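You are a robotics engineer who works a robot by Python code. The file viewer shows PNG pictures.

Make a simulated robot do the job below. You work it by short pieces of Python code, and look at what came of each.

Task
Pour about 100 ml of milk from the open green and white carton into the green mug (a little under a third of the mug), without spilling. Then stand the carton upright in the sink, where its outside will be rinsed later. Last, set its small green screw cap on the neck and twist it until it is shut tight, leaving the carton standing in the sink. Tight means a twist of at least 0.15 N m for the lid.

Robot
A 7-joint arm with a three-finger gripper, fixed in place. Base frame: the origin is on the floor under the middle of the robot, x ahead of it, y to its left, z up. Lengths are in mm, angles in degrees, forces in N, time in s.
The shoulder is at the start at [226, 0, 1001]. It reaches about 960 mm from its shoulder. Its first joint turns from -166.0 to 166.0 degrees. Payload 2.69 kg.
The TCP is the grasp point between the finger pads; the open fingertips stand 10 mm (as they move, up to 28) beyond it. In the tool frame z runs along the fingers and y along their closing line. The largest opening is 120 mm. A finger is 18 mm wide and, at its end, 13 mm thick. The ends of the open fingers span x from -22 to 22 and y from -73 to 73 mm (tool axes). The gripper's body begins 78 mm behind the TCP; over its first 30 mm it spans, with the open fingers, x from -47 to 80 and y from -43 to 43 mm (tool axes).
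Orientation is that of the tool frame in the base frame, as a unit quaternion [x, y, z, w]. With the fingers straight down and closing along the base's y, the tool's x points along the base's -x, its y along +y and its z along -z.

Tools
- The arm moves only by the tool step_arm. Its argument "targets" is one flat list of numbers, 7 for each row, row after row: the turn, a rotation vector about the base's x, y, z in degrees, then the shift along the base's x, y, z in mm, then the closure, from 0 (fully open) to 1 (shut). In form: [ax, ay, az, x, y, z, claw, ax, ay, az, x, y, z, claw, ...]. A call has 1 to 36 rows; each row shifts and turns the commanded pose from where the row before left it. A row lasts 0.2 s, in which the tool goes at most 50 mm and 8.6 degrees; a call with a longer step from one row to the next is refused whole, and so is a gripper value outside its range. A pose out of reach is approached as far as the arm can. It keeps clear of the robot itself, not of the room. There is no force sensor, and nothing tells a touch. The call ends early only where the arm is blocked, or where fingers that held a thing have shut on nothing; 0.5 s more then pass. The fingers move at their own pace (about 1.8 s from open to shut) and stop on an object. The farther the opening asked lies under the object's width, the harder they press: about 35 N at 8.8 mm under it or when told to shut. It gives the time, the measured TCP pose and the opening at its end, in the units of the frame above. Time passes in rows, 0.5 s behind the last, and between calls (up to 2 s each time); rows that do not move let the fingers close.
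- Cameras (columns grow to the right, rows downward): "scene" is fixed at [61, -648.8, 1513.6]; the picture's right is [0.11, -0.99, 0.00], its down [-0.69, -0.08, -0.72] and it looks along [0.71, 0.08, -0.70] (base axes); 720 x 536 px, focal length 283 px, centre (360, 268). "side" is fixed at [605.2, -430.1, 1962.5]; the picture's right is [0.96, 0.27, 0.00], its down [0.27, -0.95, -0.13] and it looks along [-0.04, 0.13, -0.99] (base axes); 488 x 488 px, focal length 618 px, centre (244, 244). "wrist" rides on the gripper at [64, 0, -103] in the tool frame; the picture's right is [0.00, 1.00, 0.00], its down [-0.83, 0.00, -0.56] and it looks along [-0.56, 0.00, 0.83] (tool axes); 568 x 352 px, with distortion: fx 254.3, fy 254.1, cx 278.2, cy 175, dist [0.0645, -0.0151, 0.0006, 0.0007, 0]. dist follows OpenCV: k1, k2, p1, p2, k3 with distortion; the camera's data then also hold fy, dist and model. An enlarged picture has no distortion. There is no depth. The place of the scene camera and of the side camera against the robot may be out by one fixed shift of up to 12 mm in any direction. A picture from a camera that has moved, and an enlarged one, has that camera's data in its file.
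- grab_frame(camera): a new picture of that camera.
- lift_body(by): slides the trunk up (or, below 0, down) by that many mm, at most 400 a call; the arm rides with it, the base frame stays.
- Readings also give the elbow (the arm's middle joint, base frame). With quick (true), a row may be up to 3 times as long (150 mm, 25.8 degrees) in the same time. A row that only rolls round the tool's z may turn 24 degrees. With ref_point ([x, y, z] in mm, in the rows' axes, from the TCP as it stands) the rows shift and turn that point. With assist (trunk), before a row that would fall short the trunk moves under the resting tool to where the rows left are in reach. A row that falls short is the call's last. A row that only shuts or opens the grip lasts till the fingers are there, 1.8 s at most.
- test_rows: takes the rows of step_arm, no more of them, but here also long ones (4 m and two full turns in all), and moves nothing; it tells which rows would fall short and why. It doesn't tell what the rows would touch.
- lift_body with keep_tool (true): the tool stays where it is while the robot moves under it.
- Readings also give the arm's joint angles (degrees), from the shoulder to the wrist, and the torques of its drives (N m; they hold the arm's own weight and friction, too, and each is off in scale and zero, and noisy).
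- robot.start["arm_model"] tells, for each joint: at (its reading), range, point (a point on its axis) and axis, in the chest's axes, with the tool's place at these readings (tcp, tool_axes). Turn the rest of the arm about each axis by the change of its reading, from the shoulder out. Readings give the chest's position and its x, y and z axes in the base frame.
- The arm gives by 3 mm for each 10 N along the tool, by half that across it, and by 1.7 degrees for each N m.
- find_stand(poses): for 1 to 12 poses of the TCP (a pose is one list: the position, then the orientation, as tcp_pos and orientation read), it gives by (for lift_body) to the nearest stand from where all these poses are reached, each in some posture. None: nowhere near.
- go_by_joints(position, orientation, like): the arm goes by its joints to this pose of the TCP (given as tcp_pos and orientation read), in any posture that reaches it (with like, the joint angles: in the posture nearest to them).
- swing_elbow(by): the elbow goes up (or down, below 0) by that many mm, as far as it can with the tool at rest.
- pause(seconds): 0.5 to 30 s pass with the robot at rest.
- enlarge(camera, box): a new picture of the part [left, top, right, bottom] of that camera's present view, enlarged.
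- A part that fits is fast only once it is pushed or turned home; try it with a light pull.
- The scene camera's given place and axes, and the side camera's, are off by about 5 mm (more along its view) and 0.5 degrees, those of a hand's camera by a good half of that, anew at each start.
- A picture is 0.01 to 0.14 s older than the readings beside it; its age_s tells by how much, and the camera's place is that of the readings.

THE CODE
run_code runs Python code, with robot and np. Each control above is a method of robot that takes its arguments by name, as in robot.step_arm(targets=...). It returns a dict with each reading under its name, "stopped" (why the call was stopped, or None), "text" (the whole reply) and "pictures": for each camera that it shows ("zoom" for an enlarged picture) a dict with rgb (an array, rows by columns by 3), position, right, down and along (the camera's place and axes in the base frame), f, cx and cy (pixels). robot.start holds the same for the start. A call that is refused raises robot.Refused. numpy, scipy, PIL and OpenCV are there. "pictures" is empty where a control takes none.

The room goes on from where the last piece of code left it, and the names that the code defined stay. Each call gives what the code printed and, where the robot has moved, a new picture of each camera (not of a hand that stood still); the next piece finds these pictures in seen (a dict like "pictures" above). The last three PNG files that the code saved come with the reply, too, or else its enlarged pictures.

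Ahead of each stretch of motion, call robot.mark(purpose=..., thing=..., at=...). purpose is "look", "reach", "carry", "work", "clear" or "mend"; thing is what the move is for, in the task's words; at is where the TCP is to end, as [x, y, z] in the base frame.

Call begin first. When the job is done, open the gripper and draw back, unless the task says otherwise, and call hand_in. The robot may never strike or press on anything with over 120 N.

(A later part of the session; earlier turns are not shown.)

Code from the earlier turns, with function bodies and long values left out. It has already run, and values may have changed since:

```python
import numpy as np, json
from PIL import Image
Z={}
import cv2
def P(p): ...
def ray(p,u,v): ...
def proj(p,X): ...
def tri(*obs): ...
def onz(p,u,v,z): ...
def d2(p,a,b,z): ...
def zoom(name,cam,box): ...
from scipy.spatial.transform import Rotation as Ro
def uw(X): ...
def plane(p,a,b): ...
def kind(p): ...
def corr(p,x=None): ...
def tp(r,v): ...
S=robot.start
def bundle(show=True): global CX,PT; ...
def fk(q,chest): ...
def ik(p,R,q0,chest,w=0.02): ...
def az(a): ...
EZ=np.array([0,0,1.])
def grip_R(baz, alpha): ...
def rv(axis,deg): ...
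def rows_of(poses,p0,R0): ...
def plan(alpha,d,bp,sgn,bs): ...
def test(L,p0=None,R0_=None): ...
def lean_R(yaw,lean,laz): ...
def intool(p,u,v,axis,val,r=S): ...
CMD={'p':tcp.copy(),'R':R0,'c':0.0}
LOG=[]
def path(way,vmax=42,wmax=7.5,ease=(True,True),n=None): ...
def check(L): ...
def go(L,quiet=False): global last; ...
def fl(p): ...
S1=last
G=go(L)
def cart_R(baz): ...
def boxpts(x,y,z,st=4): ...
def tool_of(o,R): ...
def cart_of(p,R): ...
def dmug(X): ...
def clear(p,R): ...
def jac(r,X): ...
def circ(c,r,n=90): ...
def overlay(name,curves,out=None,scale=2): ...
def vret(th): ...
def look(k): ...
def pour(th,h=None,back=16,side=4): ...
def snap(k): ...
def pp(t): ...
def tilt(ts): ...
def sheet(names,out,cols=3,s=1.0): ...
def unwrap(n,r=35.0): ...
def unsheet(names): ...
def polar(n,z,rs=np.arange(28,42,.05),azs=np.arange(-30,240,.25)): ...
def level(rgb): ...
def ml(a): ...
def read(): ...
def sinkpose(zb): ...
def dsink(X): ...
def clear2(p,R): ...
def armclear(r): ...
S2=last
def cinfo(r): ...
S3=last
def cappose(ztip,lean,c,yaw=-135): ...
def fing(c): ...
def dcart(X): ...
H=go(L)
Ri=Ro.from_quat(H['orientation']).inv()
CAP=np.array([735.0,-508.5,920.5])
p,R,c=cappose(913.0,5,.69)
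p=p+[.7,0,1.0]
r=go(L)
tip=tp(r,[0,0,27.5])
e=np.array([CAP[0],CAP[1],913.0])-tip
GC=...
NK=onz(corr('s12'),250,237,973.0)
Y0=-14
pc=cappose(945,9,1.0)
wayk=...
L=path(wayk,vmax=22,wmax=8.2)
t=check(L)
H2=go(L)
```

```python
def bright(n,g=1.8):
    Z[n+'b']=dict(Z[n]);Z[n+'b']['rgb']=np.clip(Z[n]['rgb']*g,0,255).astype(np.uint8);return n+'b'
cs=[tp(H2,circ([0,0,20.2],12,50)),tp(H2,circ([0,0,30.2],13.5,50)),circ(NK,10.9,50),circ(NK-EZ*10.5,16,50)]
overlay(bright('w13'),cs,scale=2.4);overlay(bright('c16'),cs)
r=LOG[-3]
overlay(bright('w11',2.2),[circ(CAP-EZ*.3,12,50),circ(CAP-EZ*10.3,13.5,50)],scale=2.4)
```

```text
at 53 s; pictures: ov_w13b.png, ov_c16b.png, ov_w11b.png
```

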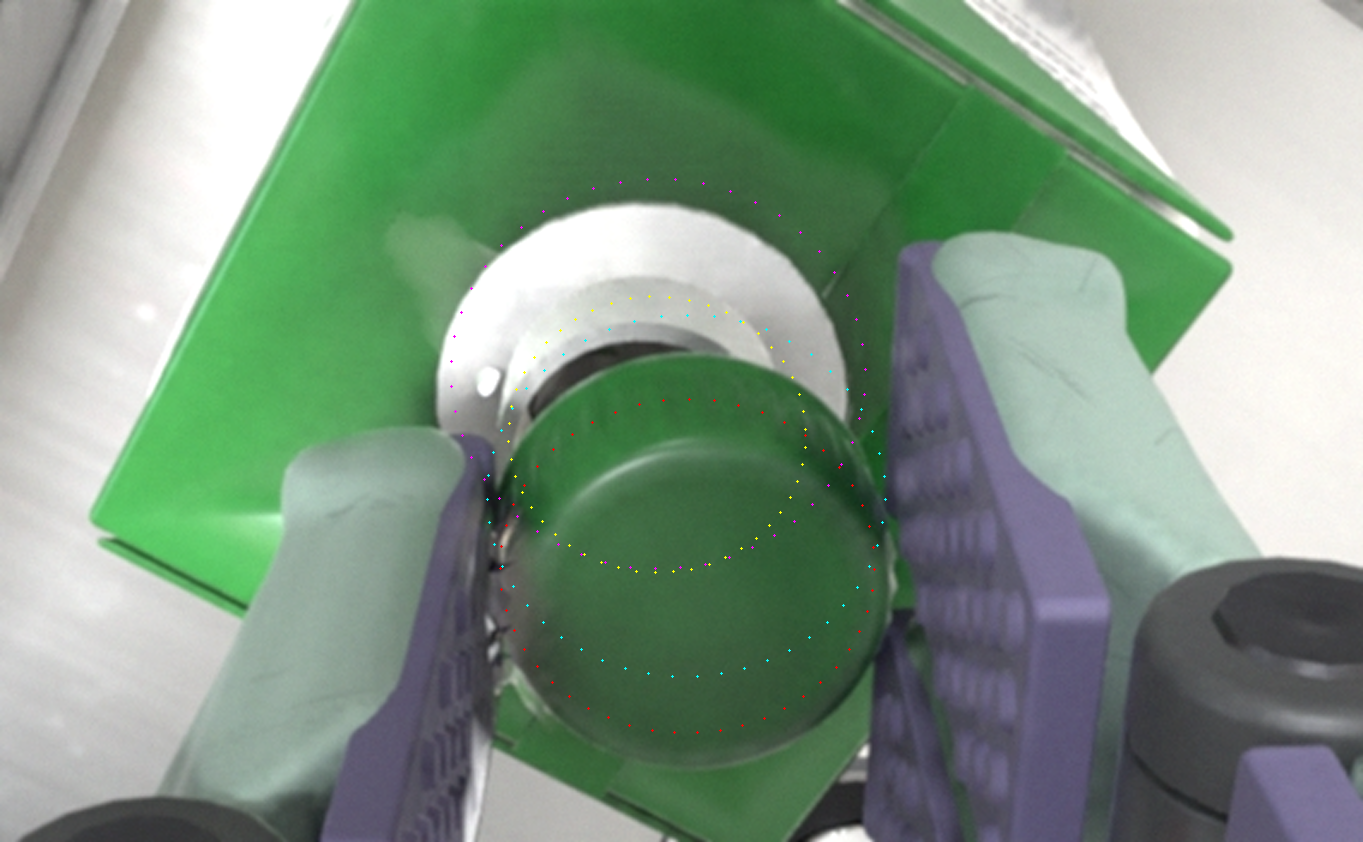

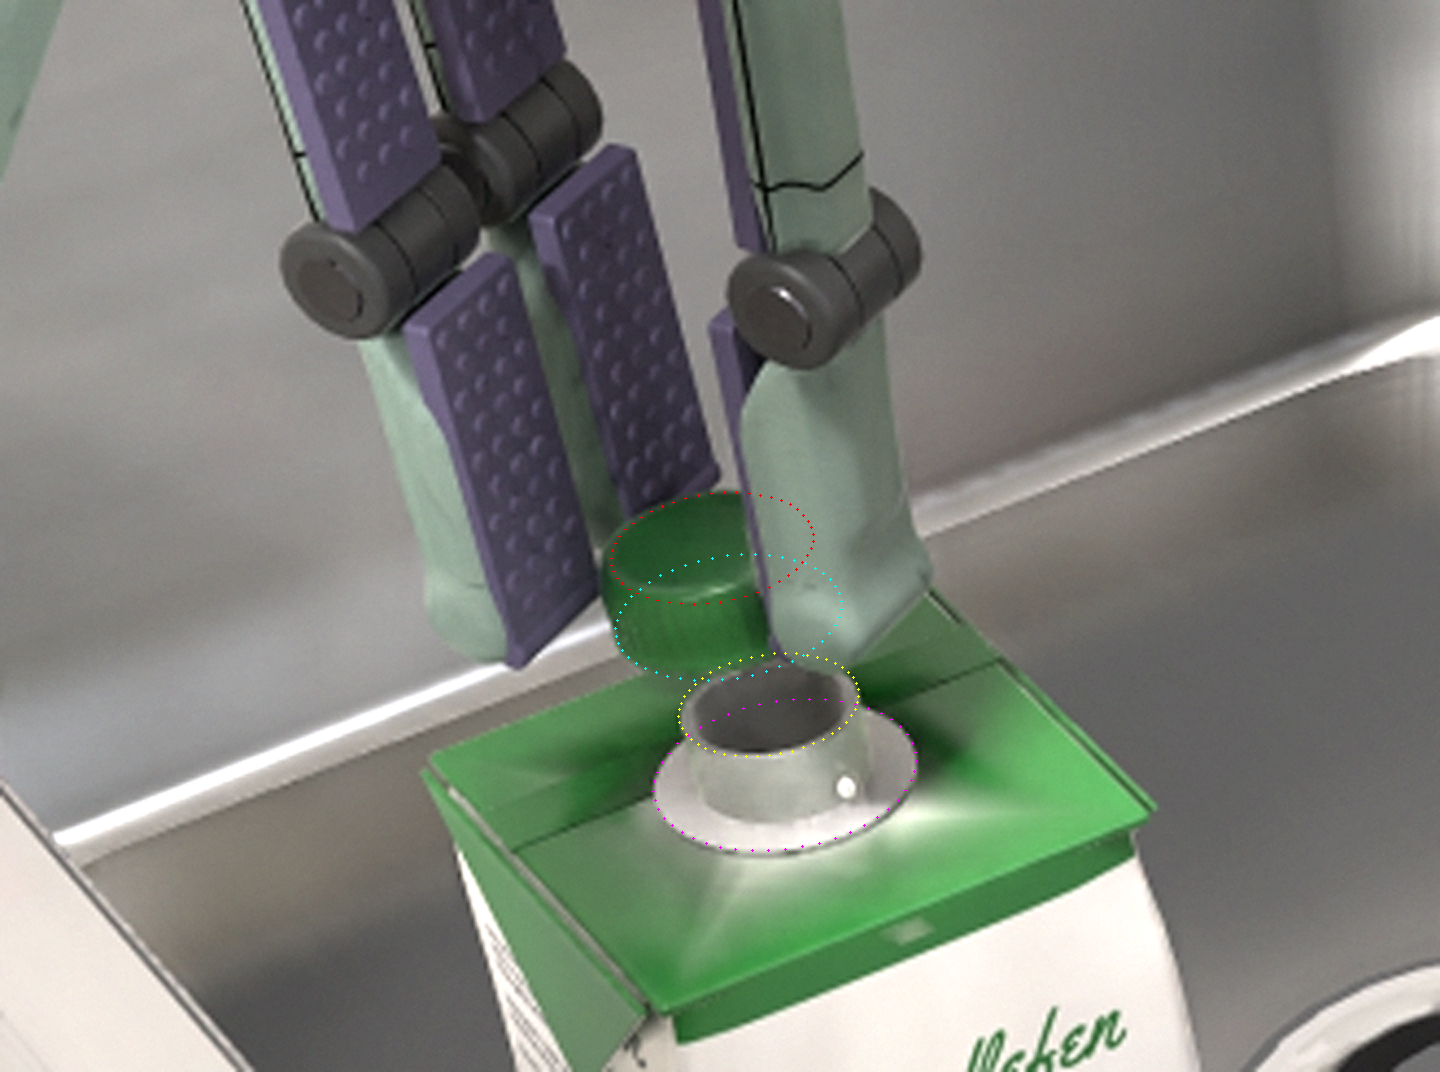

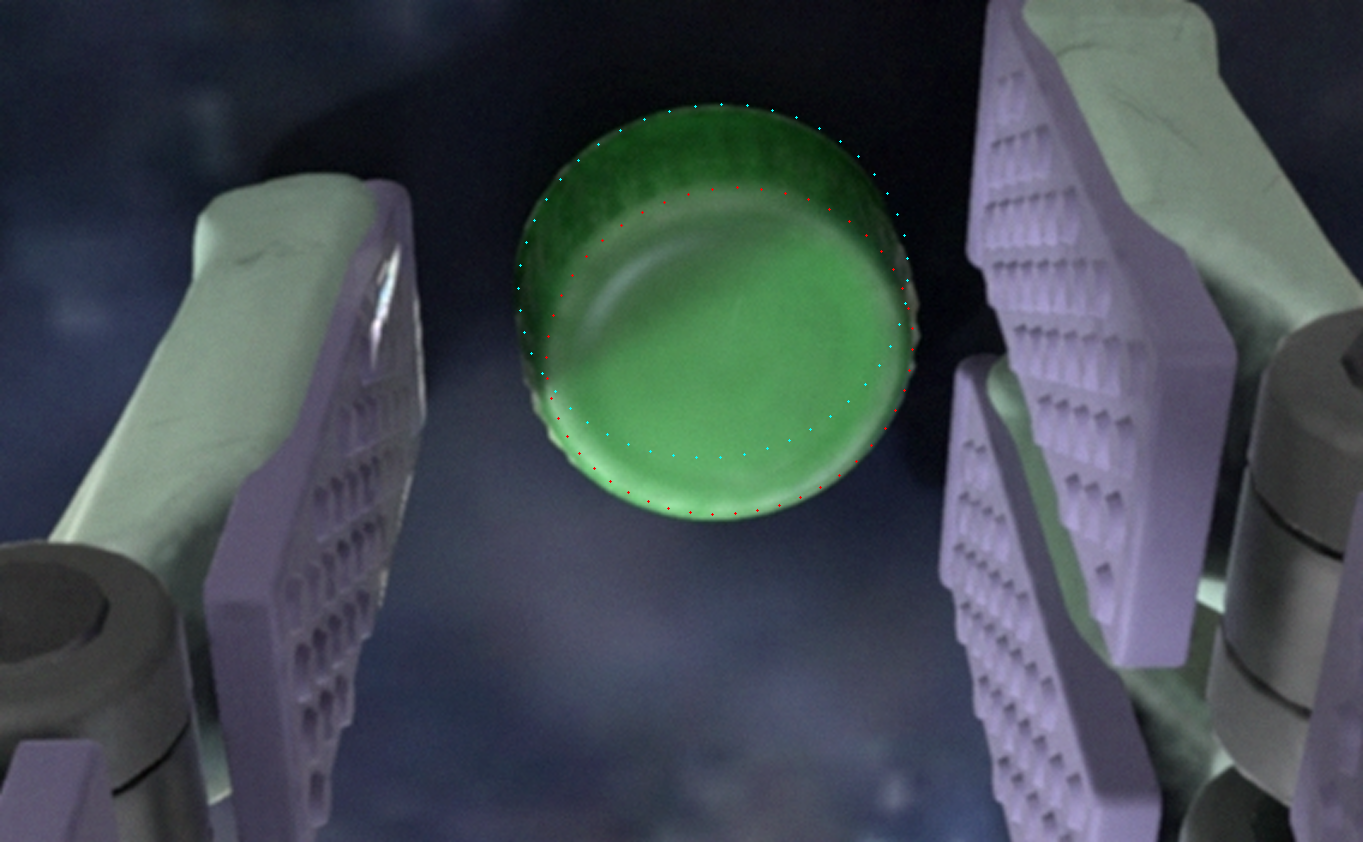

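```python
def camtool(n,r):
    p=Z[n];Ri=Ro.from_quat(r['orientation']).inv();return Ri.apply(p['position']-r['tcp_pos']).round(2).tolist(),Ri.apply(p['right']).round(4).tolist(),Ri.apply(p['along']).round(4).tolist(),p['f'],p['cx'],p['cy']
Z['wH2']=H2['pictures']['wrist'] if 'wrist' in H2['pictures'] else seen['wrist']
for n,r in (('g3',S),('w3',S1),('w4',G),('w8',S2),('w9',S3),('w10',H),('w11',LOG[-3]),('w12',GC),('w13',H2),('w14',H2),('wH2',H2)): print(n,camtool(n,r))
zoom('w15','wrist',[200,80,360,180]);print(camtool('w15',H2));zoom('c17','scene',[250,198,305,239]);
```

```text
g3 ([64.99, 0.0, -103.13], [0.0061, 1.0, -0.0007], [-0.555, 0.004, 0.8318], 260.1, 279.9, 174.6)
w3 ([65.68, -0.18, -103.0], [0.0016, 1.0, 0.0003], [-0.5562, 0.0007, 0.831], 894.9, 277.8, 245.4)
w4 ([65.76, 1.34, -105.08], [0.003, 1.0, 0.0002], [-0.5564, 0.0015, 0.8308], 394.2, 281.5, 115.7)
w8 ([65.57, 0.32, -103.35], [0.0048, 0.9999, -0.0012], [-0.555, 0.0037, 0.8318], 1452.4, 1162.8, 561.4)
w9 ([65.58, -1.02, -103.73], [0.0048, 1.0, -0.0019], [-0.5552, 0.0042, 0.8316], 1458.0, 1222.2, 85.2)
w10 ([64.8, -0.4, -103.52], [0.0067, 1.0, -0.0031], [-0.5558, 0.0063, 0.8312], 898.5, 277.8, 333.3)
w11 ([64.79, -1.04, -104.59], [0.0052, 1.0001, -0.0018], [-0.554, 0.0043, 0.8325], 894.9, 277.8, 227.9)
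w12 ([65.32, 0.04, -102.66], [0.0029, 1.0001, 0.0011], [-0.5567, 0.0007, 0.8307], 894.9, 277.8, 227.9)
w13 ([62.8, 0.21, -103.84], [0.0044, 0.9999, -0.0014], [-0.5566, 0.0037, 0.8307], 898.5, 277.8, 333.3)
w14 ([62.8, 0.21, -103.84], [0.0044, 0.9999, -0.0014], [-0.5566, 0.0037, 0.8307], 894.9, 277.8, 227.9)
wH2 ([62.8, 0.21, -103.84], [0.0044, 0.9999, -0.0014], [-0.5566, 0.0037, 0.8307], 254.3, 278.2, 175.0)
([62.8, 0.21, -103.84], [0.0044, 0.9999, -0.0014], [-0.5566, 0.0037, 0.8307], 898.5, 277.8, 333.3)
at 53 s; pictures: w15.png, c17.png
```

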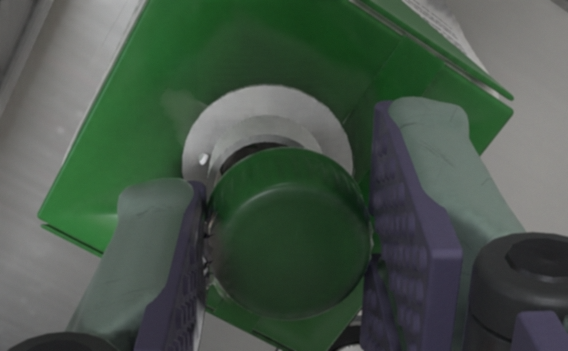

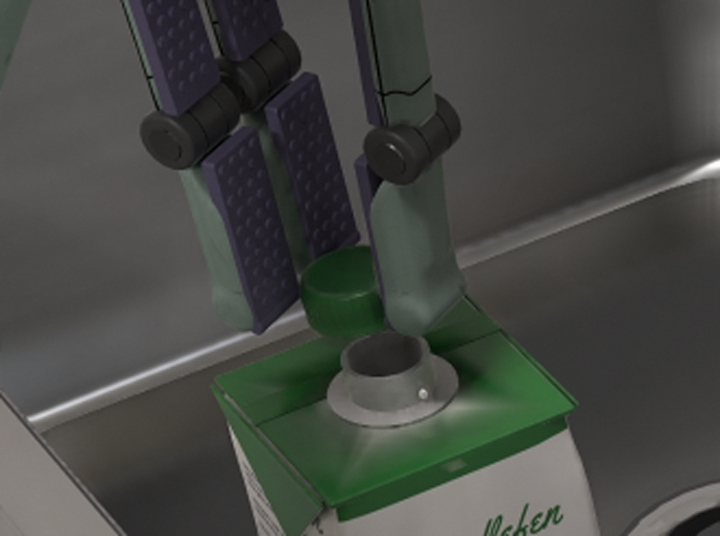

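```python
Rv=grip_R(Y0,90)
p1=np.array([776.2,-309.2,1008.5])
H3=go([(np.array([776.2,-308.4,1014.5]),Rv,1.),(p1+[0,0,2],Rv,1.),(p1,Rv,1.)])
MOUNT_p=np.array([65.2,-0.1,-103.6]);_r=np.array([0.0046,1,-0.0011]);_a=np.array([-0.5556,0.0035,0.8314])
def fixw(n,r):
    R=Ro.from_quat(r['orientation']);Z[n].update(position=tp(r,MOUNT_p),right=R.apply(_r),along=R.apply(_a),down=R.apply(np.cross(_a,_r)))
def caplook(k,r):
    zoom('wk%s'%k,'wrist',[200,80,360,180]);zoom('ck%s'%k,'scene',[250,203,305,244]);fixw('wk%s'%k,r)
    cs=[tp(r,circ([0,0,20.2],12,50)),tp(r,circ([0,0,30.2],13.5,50)),circ(NK,10.9,50),circ(NK-EZ*10.5,16,50)]
    overlay(bright('wk%s'%k,1.6),cs,scale=2);overlay(bright('ck%s'%k,1.6),cs,scale=1.6)
caplook(1,H3)
```

```text
t: 53.9
tcp_pos: [776.3, -306.9, 1007.1]
orientation: [0.12, 0.993, -0.001, -0.001]
opening: 27.0
joint angles: [56.9, 106.4, -75.8, 53.2, -84.8, 111.1, -166.8]
joint torques: [1.16, 21.86, 6.46, -1.36, 0.13, 0.12, 0.17]
elbow: [442.9, -265.3, 1112.8]
joints allow a turn about the tool's z of: [340.0, 0.0]
trunk travel left (down, up): [-578.0, 36.0]
chest position: [125.9, -0.7, 1001.7]
chest axes: [[1.0, 0.0, 0.0], [0.0, 1.0, 0.0], [0.0, 0.0, 1.0]]
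err [ 0.1  2.3 -1.4] [-0.1, 0.13, 0.22]
at 54 s; pictures: scene, wrist, side, ck1.png, ov_wk1b.png, ov_ck1b.png
```

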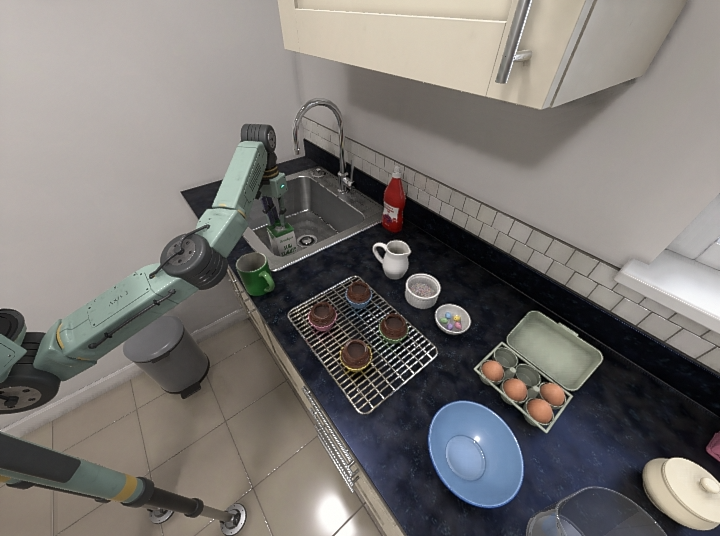

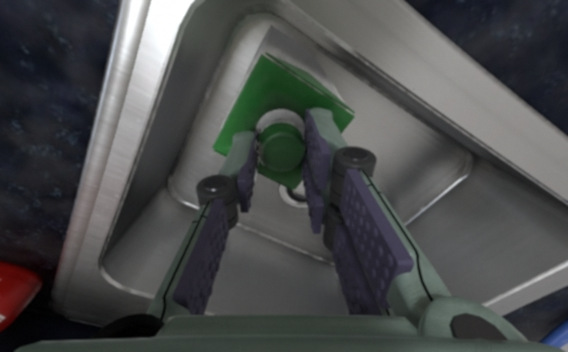

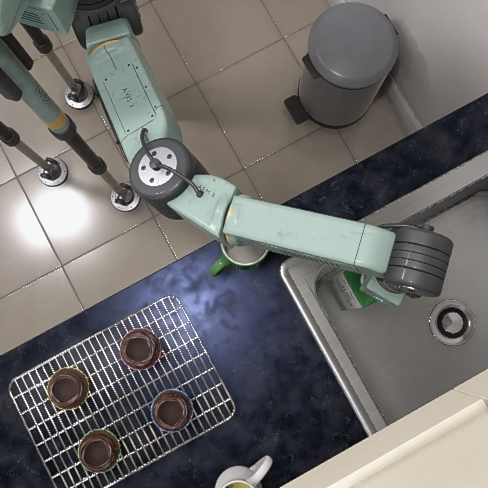

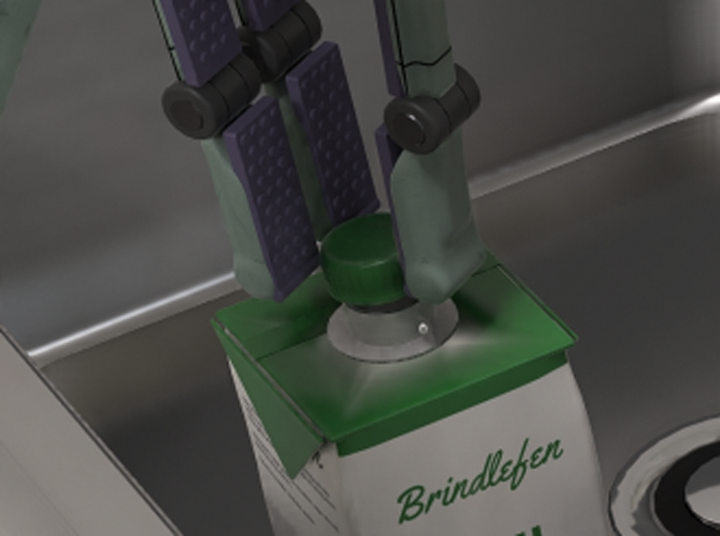

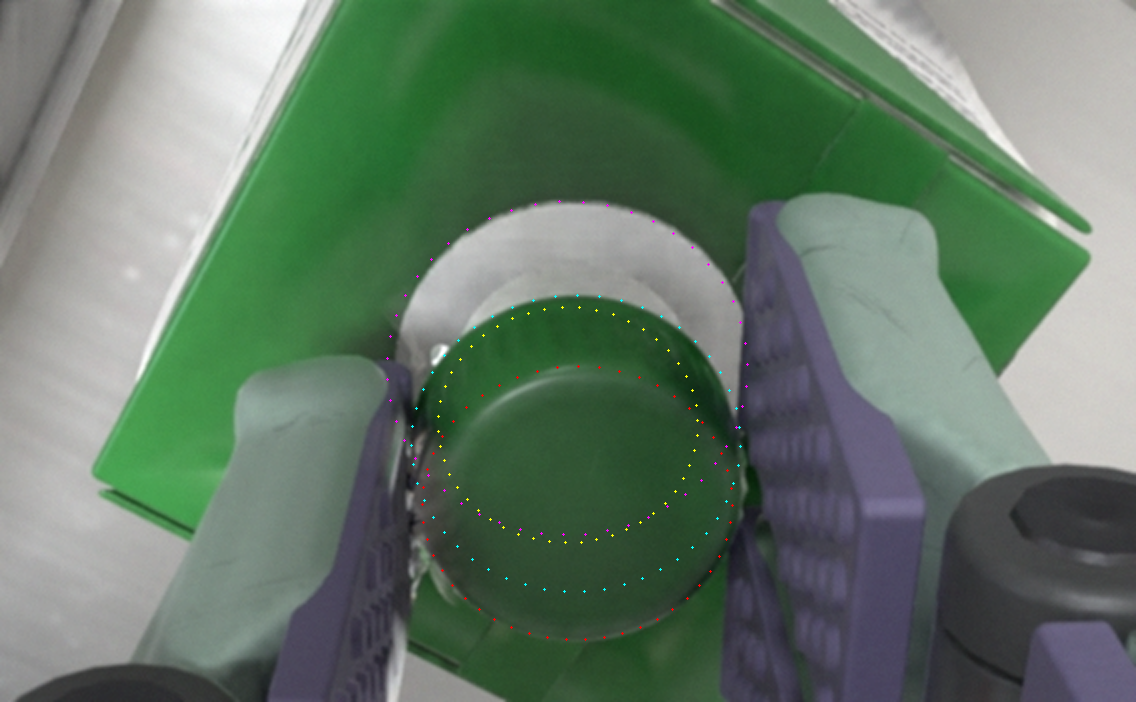

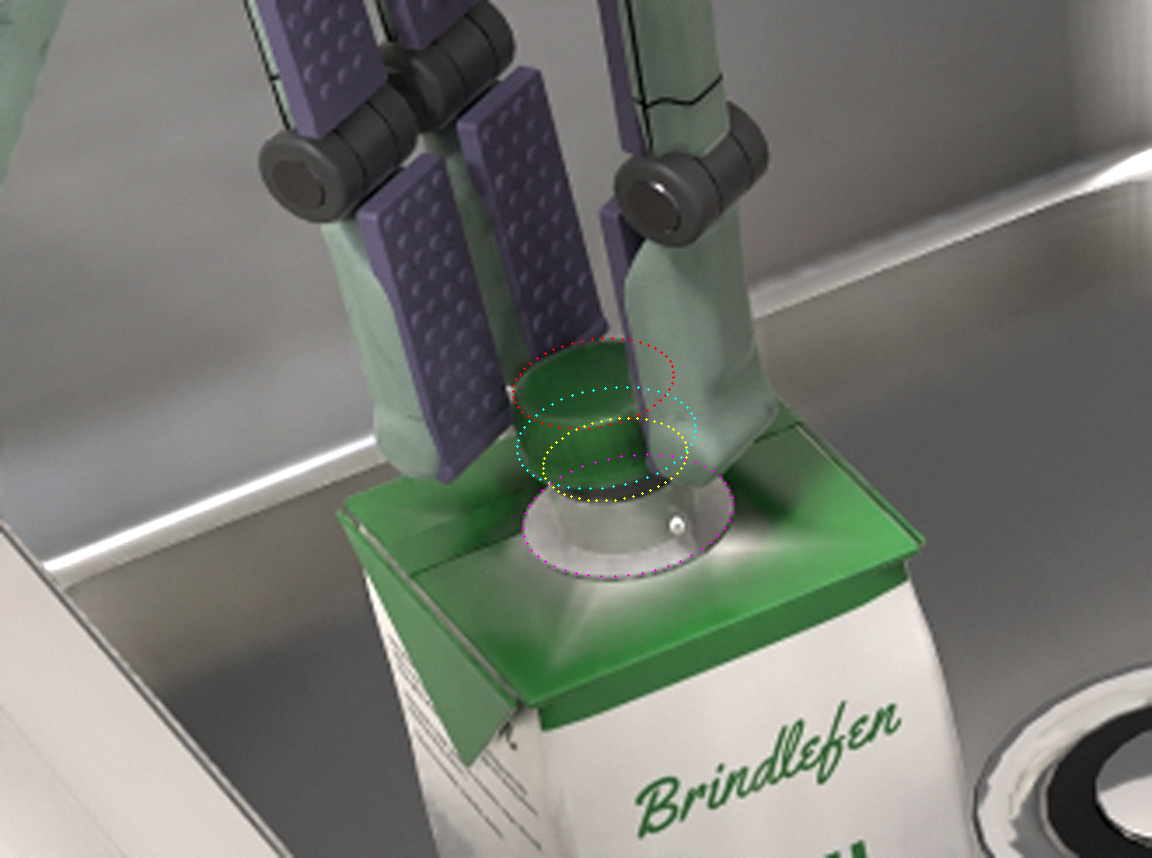

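```python
T0=(np.array(H2['joint torques'])+H3['joint torques'])/2
def finfo(r):
    J=jac(r,np.array(r['tcp_pos']));dt=np.array(r['joint torques'])-T0
    F=-(J[1:4]@dt[1:4])/(J[1:4]@J[1:4]);R=Ro.from_quat(r['orientation']);y=R.apply([0,1,0])
    print('t',r['t'],'cmd',CMD['p'],'tcp',r['tcp_pos'],'push %.1f N'%F,'yaw %.1f'%(np.degrees(np.arctan2(y[1],y[0]))-90),'rot err',np.degrees((R*CMD['R'].inv()).as_rotvec()).round(2).tolist(),r['joint torques'],'J7',r['joint angles'][6],r['opening']);return F
xy=np.array([776.2,-309.6,0])
robot.mark(purpose='carry',thing='small green screw cap onto the neck',at=fl(xy+EZ*997))
r=go([(xy+EZ*z,Rv,1.) for z in (1006.5,1004.5,1002.5,1000.5)],quiet=True);F=finfo(r)
for z in (998,996,994):
    if F>5: break
    r=go([(xy+EZ*z,Rv,1.)],quiet=True);F=finfo(r)
caplook(2,r)
```

```text
t 55.0 cmd [ 776.2 -309.6 1000.5] tcp [776.2, -309.8, 1000.5] push 0.9 N yaw -13.9 rot err [0.03, 0.23, 0.11] [1.63, 21.49, 6.04, -1.9, -0.21, 0.12, 0.14] J7 -166.7 27.0
t 55.5 cmd [ 776.2 -309.6  998. ] tcp [776.4, -308.6, 1000.4] push 7.0 N yaw -13.9 rot err [0.1, -0.13, 0.11] [1.86, 18.08, 4.4, -1.21, -0.21, 0.34, 0.18] J7 -166.5 27.0
at 56 s; pictures: scene, wrist, side, ck2.png, ov_wk2b.png, ov_ck2b.png
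```

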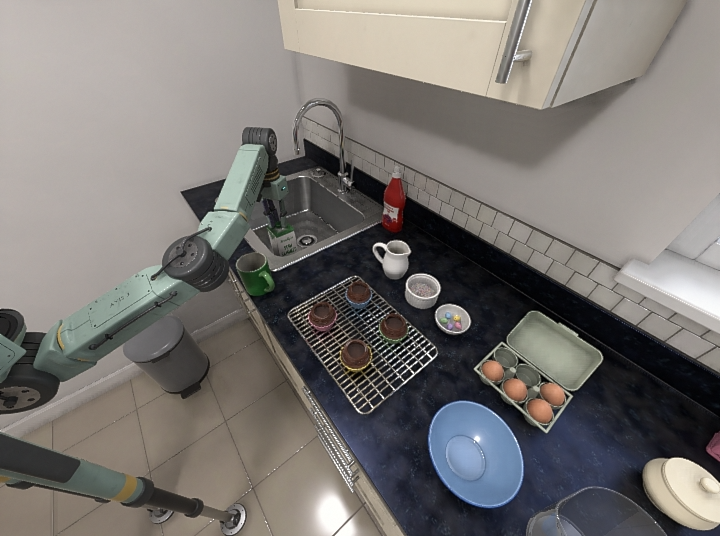

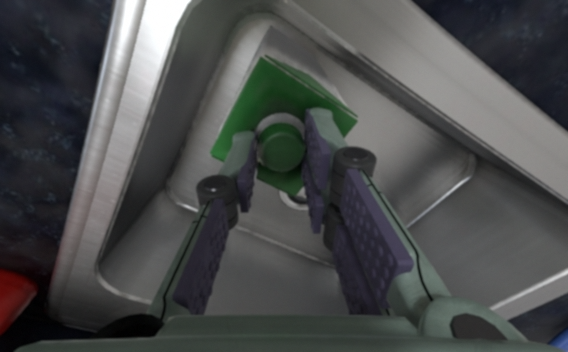

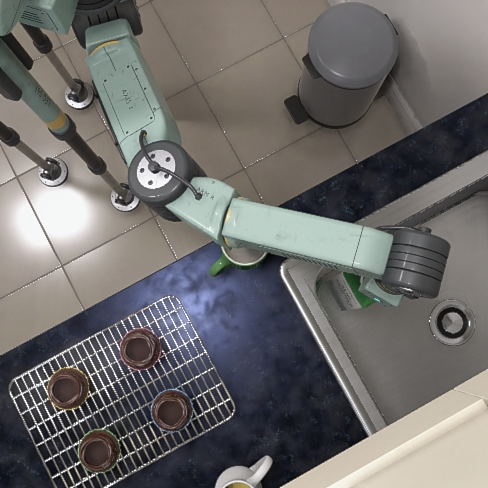

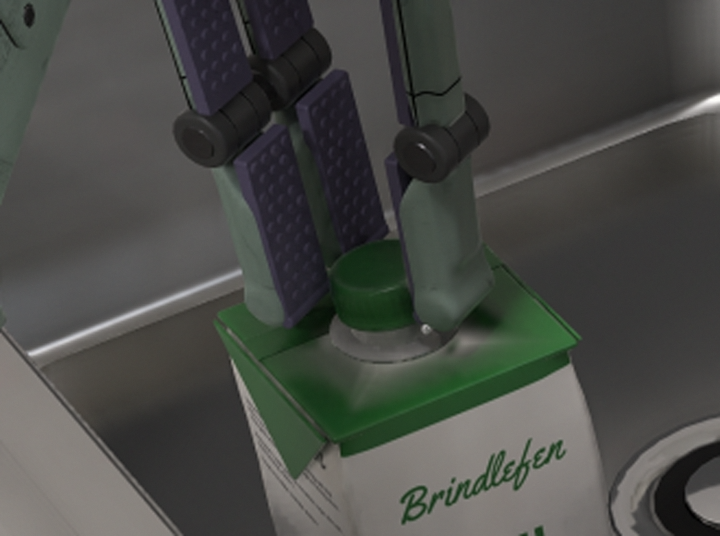

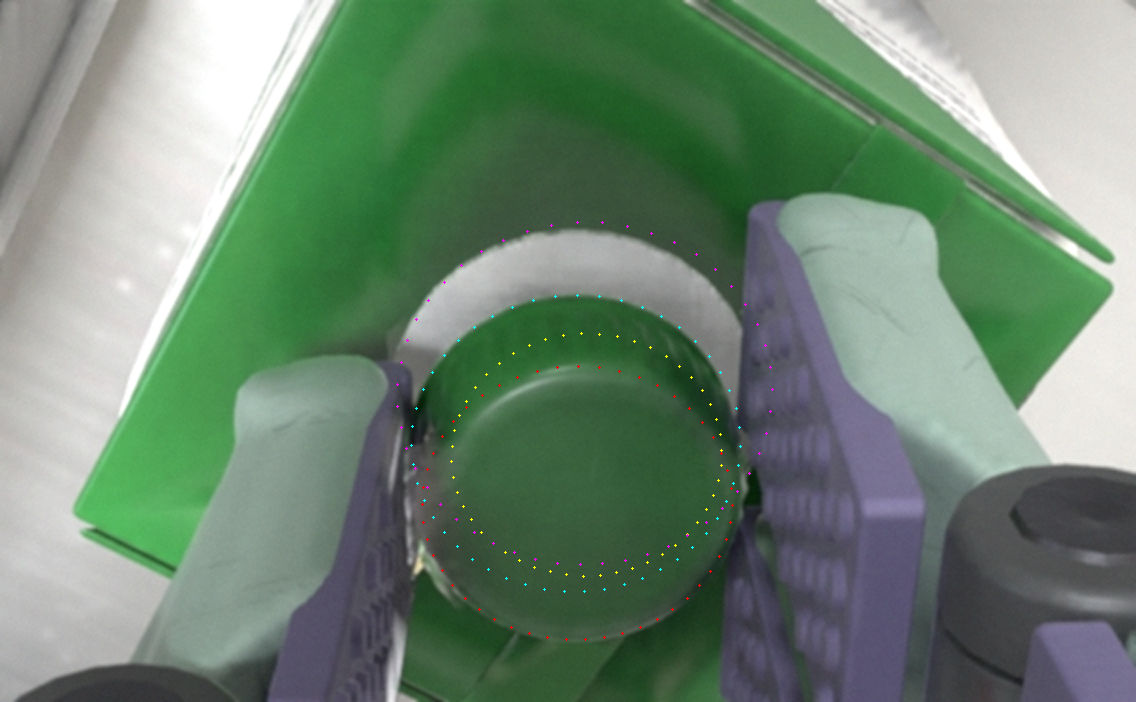

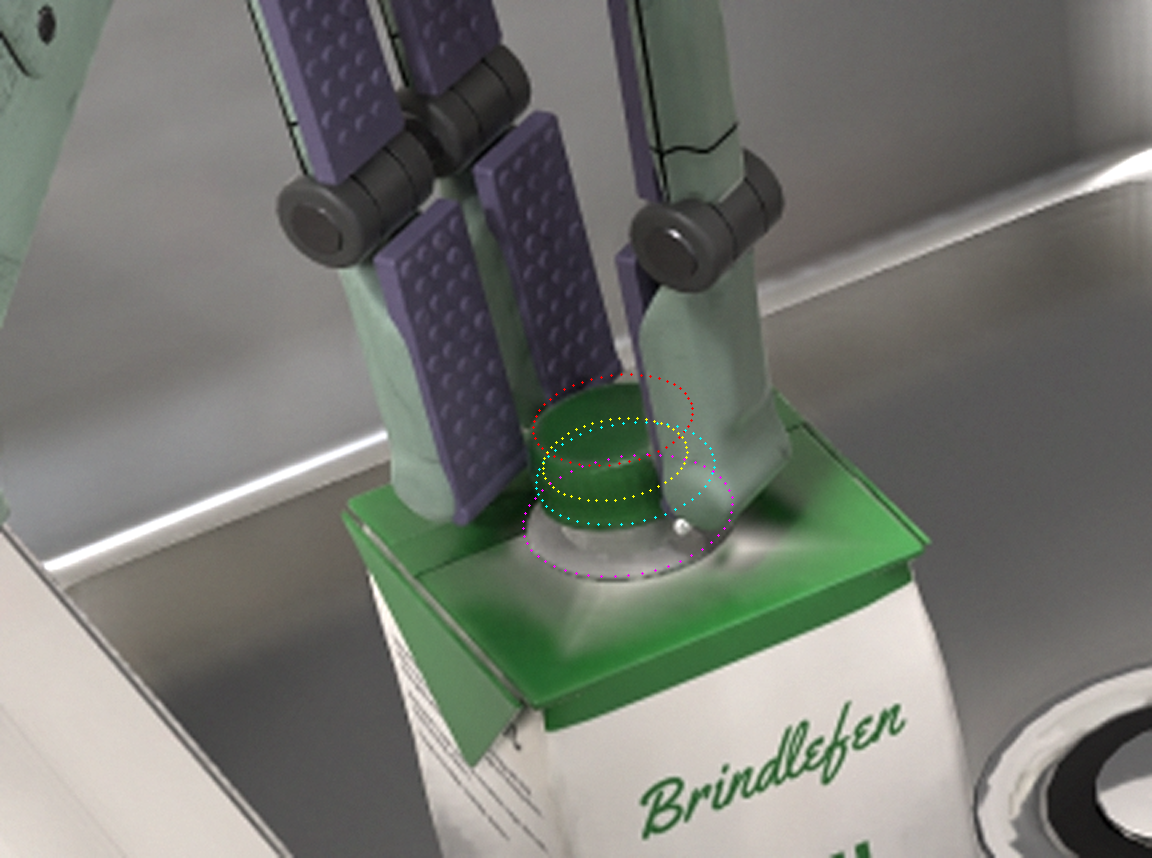

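```python
tmpl=cv2.cvtColor(Z['ck1']['rgb'],cv2.COLOR_RGB2GRAY)[440:520,410:560]
def cshift():
    Z['ckt']=robot.enlarge(camera='scene',box=[250,203,305,244])['pictures']['zoom']
    m=cv2.matchTemplate(cv2.cvtColor(Z['ckt']['rgb'],cv2.COLOR_RGB2GRAY),tmpl,cv2.TM_CCOEFF_NORMED);_,v,_,l=cv2.minMaxLoc(m)
    print('   carton shift px',l[0]-410,l[1]-440,round(v,2));return l[0]-410
xy=np.array([776.2,-308.8,0]);ANG=0.;ZC=998.
def twist(steps,feed=3.0,extra=0.):
    global ANG,ZC
    L=[]
    for s in steps:
        ANG+=s;ZC-=s/360*feed+extra/len(steps);L.append((xy+EZ*ZC,grip_R(Y0-ANG,90),1.))
    r=go(L,quiet=True);print('turned',ANG);F=finfo(r);return r,F,cshift()
robot.mark(purpose='work',thing='twist the small green screw cap tight',at=fl(xy+EZ*996))
try:
    r,F,s=twist([6,14,20,20,20,20,20],extra=.6)
except robot.Refused as e:
    print('refused',e);ANG=0.;ZC=998.;raise
if abs(s)<8 and r['joint torques'][6]<.33:
    r,F,s=twist([15,20,20,20,20,20])
caplook(3,r)
```

```text
turned 120.0
t 57.4 cmd [ 776.2 -308.8  996.4] tcp [776.4, -308.2, 1000.3] push 10.0 N yaw -133.7 rot err [0.01, -0.62, 0.26] [0.01, 16.62, 3.04, -1.98, 0.18, 0.78, 0.23] J7 -46.7 27.0
   carton shift px 2 0 0.99
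turned 235.0
t 59.1 cmd [ 776.2 -308.8  995.4] tcp [776.2, -308.5, 1000.4] push 10.9 N yaw -248.8 rot err [-0.22, -0.12, 0.19] [1.59, 15.91, 2.77, -2.11, 0.31, 0.53, 0.19] J7 66.8 27.0
   carton shift px 1 1 0.97
at 59 s; pictures: scene, wrist, side, ck3.png, ov_wk3b.png, ov_ck3b.png
```

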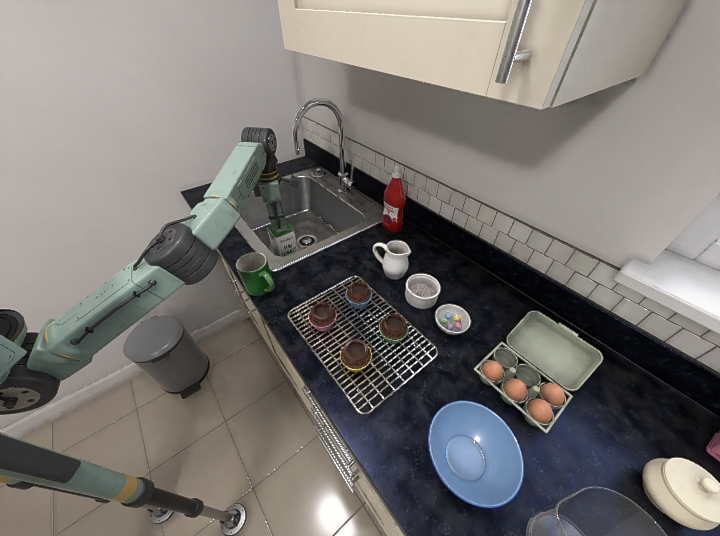

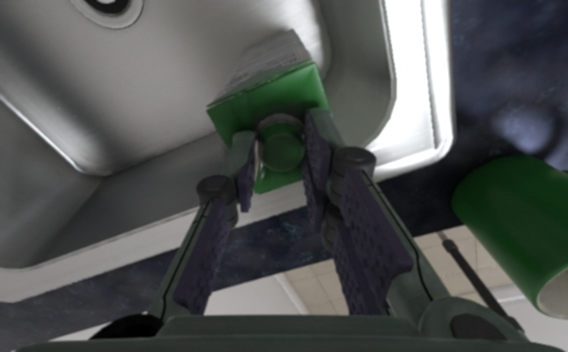

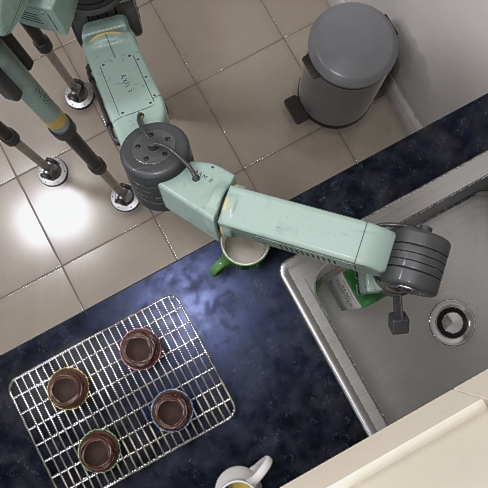

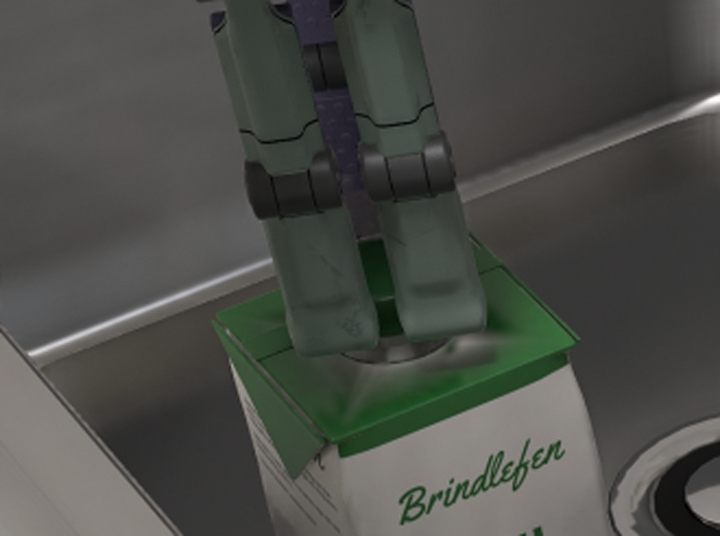

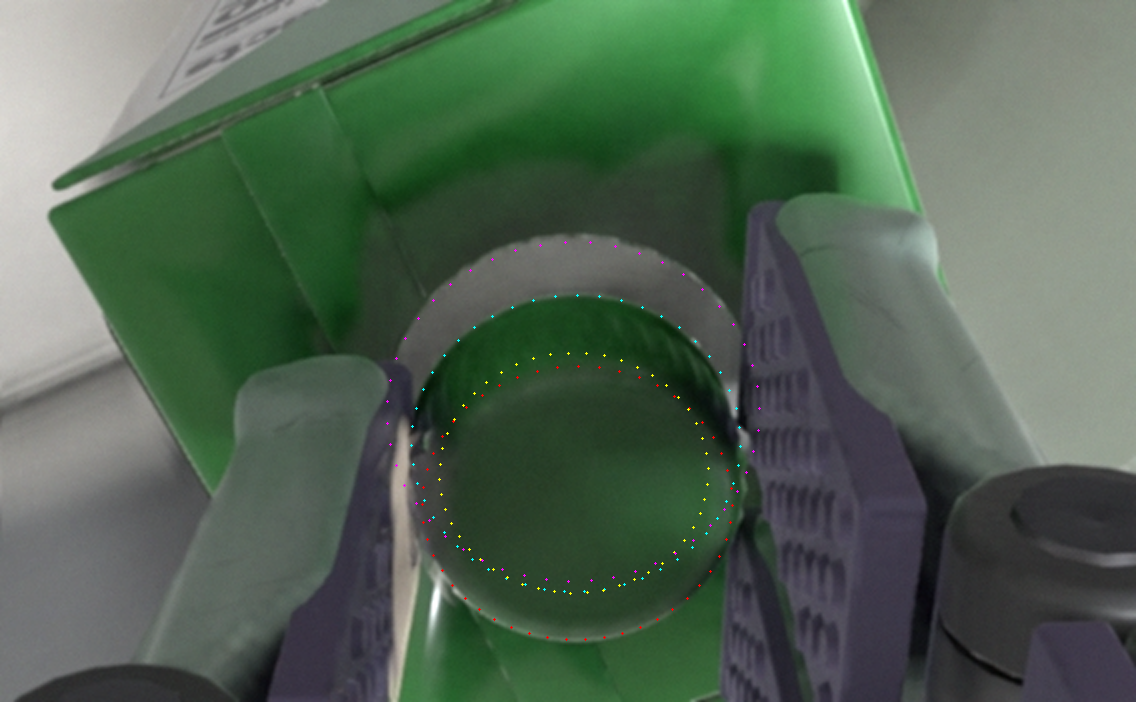

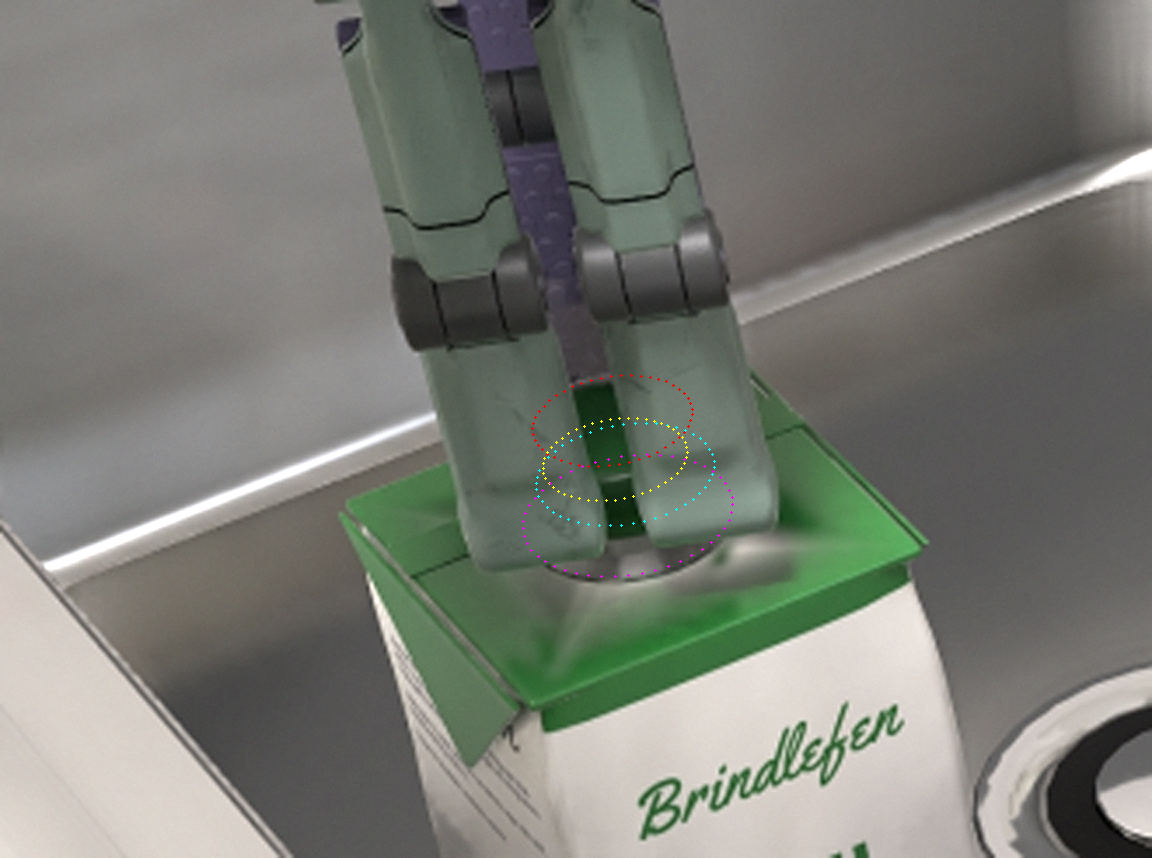

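```python
r,F,s=twist([10,20,20,8],feed=2.5)
if abs(s)<8 and r['joint torques'][6]<.4:
    r,F,s=twist([12,20,12],feed=2.5)
print(r['text']);caplook(4,r)
```

```text
turned 293.0
t 60.2 cmd [ 776.2 -308.8  995. ] tcp [775.7, -308.4, 1000.3] push 11.4 N yaw 53.1 rot err [-0.21, -0.1, 0.13] [0.83, 15.42, 2.46, -2.56, -0.05, 0.41, 0.11] J7 124.1 27.0
   carton shift px 0 1 0.98
turned 337.0
t 61.3 cmd [ 776.2 -308.8  994.7] tcp [775.9, -308.5, 1000.3] push 12.8 N yaw 8.8 rot err [0.12, -0.11, -0.17] [0.21, 14.22, 2.36, -2.8, 0.14, 0.33, 0.2] J7 167.2 27.0
   carton shift px 2 0 0.99
t: 61.3
tcp_pos: [775.9, -308.5, 1000.3]
orientation: [-0.077, 0.997, 0.001, 0.001]
opening: 27.0
joint angles: [57.9, 117.8, -99.5, 54.1, -61.9, 98.9, 167.2]
joint torques: [0.21, 14.22, 2.36, -2.8, 0.14, 0.33, 0.2]
elbow: [428.1, -253.6, 1162.9]
joints allow a turn about the tool's z of: [0.0, -340.0]
trunk travel left (down, up): [-578.0, 36.0]
chest position: [126.2, -0.0, 1000.1]
chest axes: [[1.0, 0.0, 0.0011], [0.0, 1.0, -0.0004], [-0.0011, 0.0004, 1.0]]
at 61 s; pictures: scene, wrist, side, ck4.png, ov_wk4b.png, ov_ck4b.png
```

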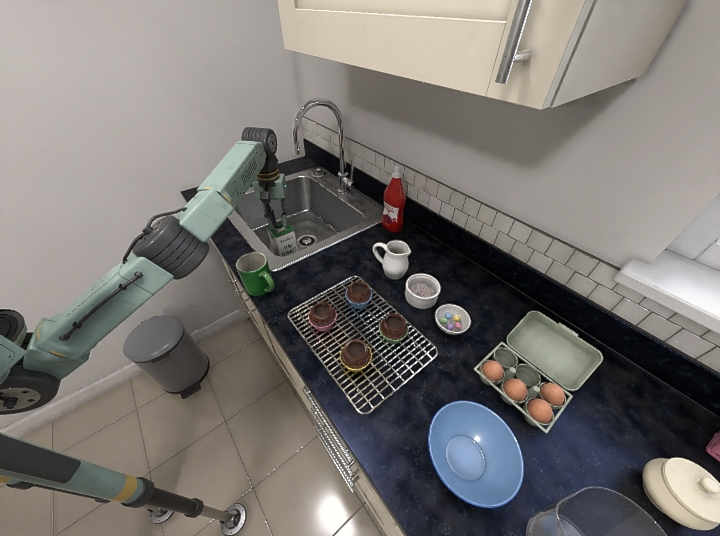

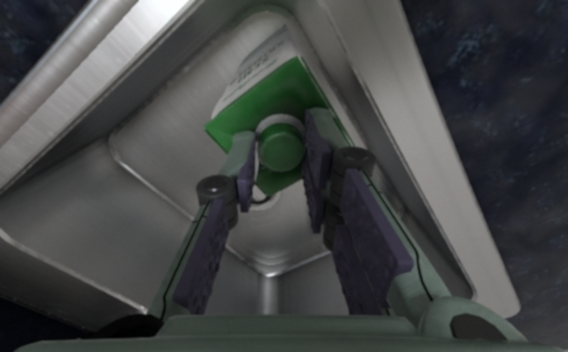

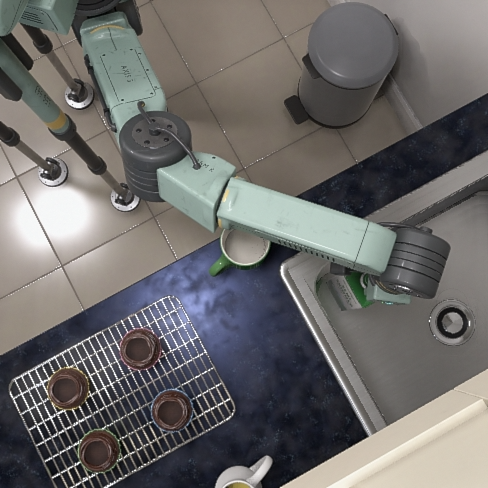

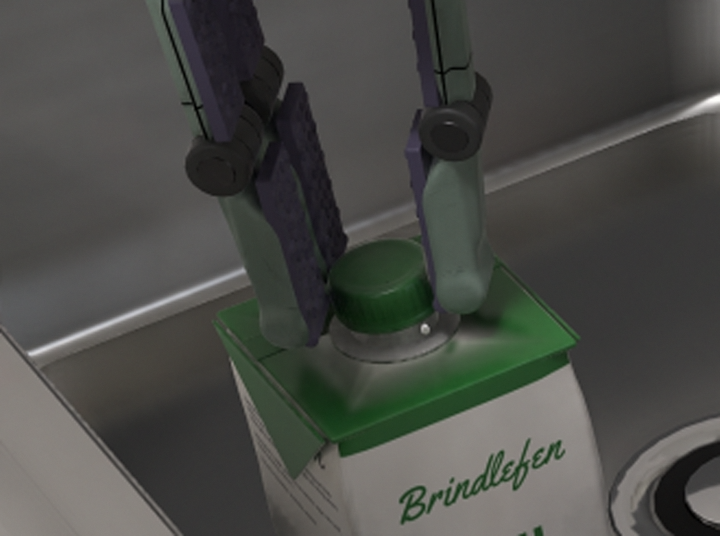

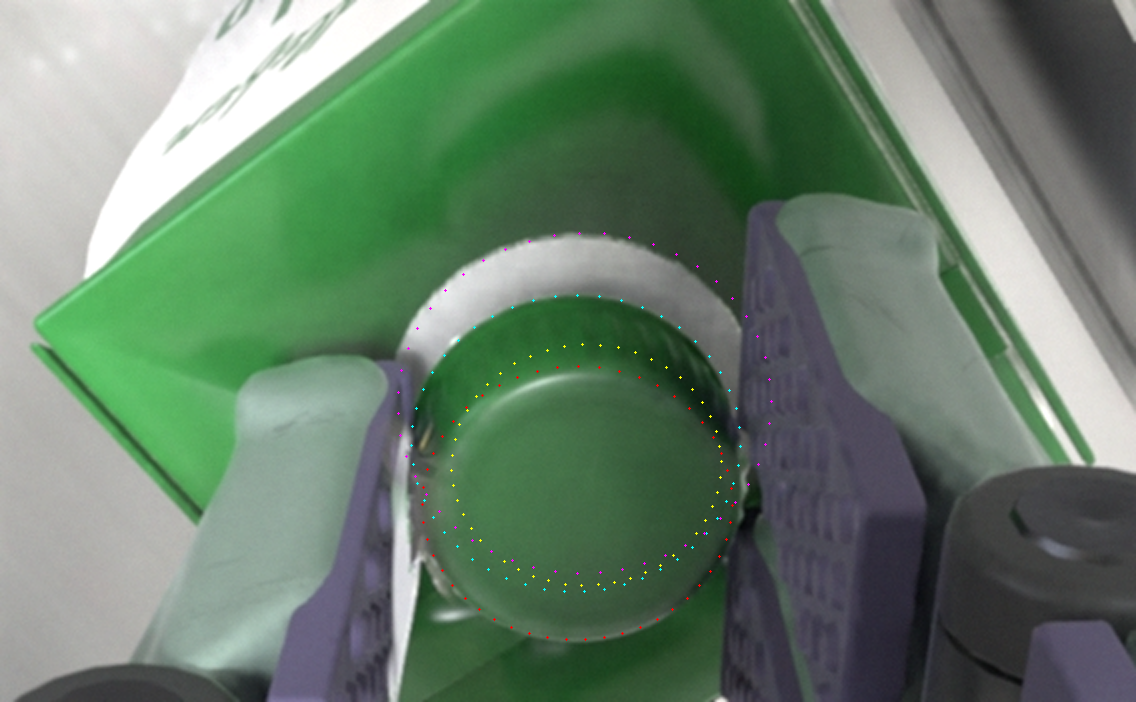

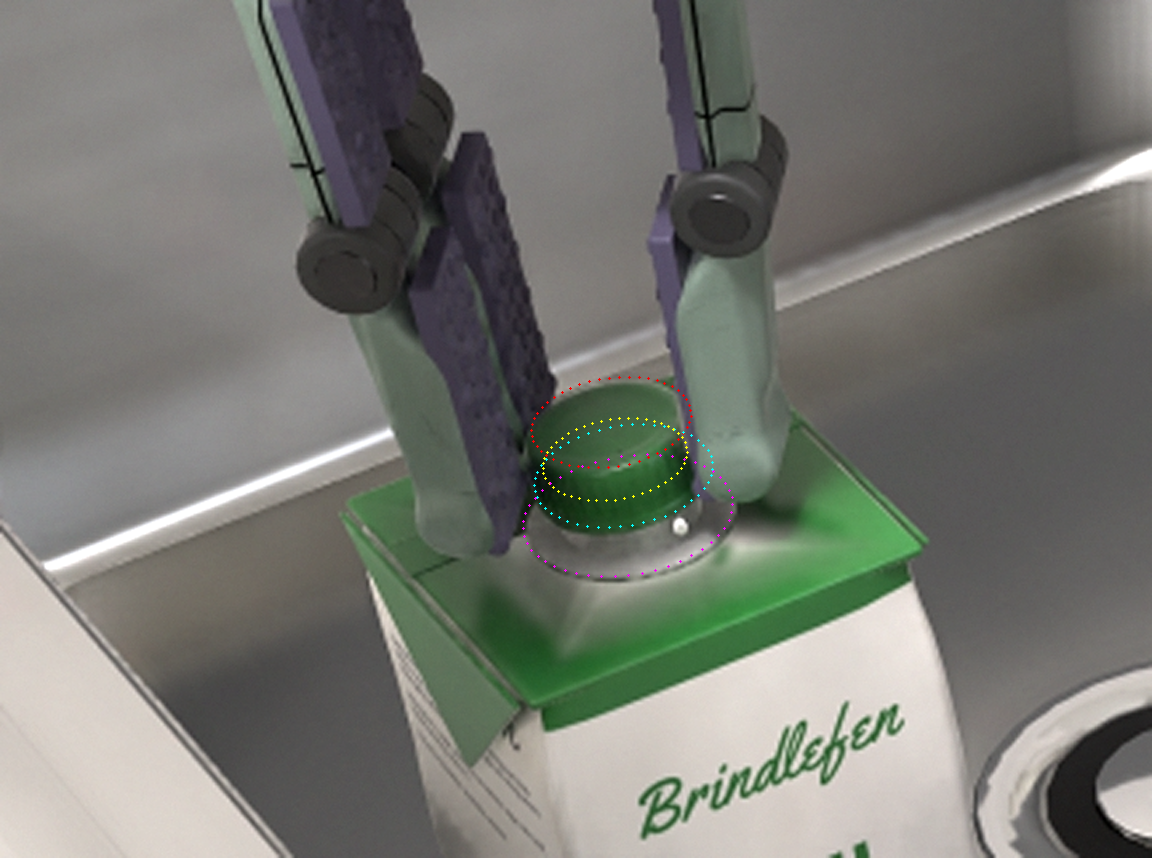

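```python
robot.mark(purpose='work',thing='new grip on the small green screw cap',at=fl(xy+EZ*1001.5))
Rn=CMD['R']
r=go([(xy+EZ*998.5,Rn,1.),(xy+EZ*1001.5,Rn,1.),(xy+EZ*1001.5,Rn,1.),(xy+EZ*1001.5,Rn,.66)],quiet=True);finfo(r);cshift()
caplook(5,r)
Image.fromarray(np.hstack([cv2.resize(np.clip(Z[n]['rgb'][210:380,310:480]*1.8,0,255).astype(np.uint8),None,fx=3,fy=3,interpolation=cv2.INTER_CUBIC) for n in ('ck2','ck4','ck5')])).save('cmp.png')
```

```text
t 62.5 cmd [ 776.2 -308.8 1001.5] tcp [775.0, -306.0, 999.7] push 0.1 N yaw 8.8 rot err [-0.01, 0.11, -0.17] [0.69, 21.14, 5.66, -5.24, 0.04, 0.21, 0.14] J7 167.6 40.8
   carton shift px 2 0 0.99
at 63 s; pictures: scene, wrist, side, ov_wk5b.png, ov_ck5b.png, cmp.png
```

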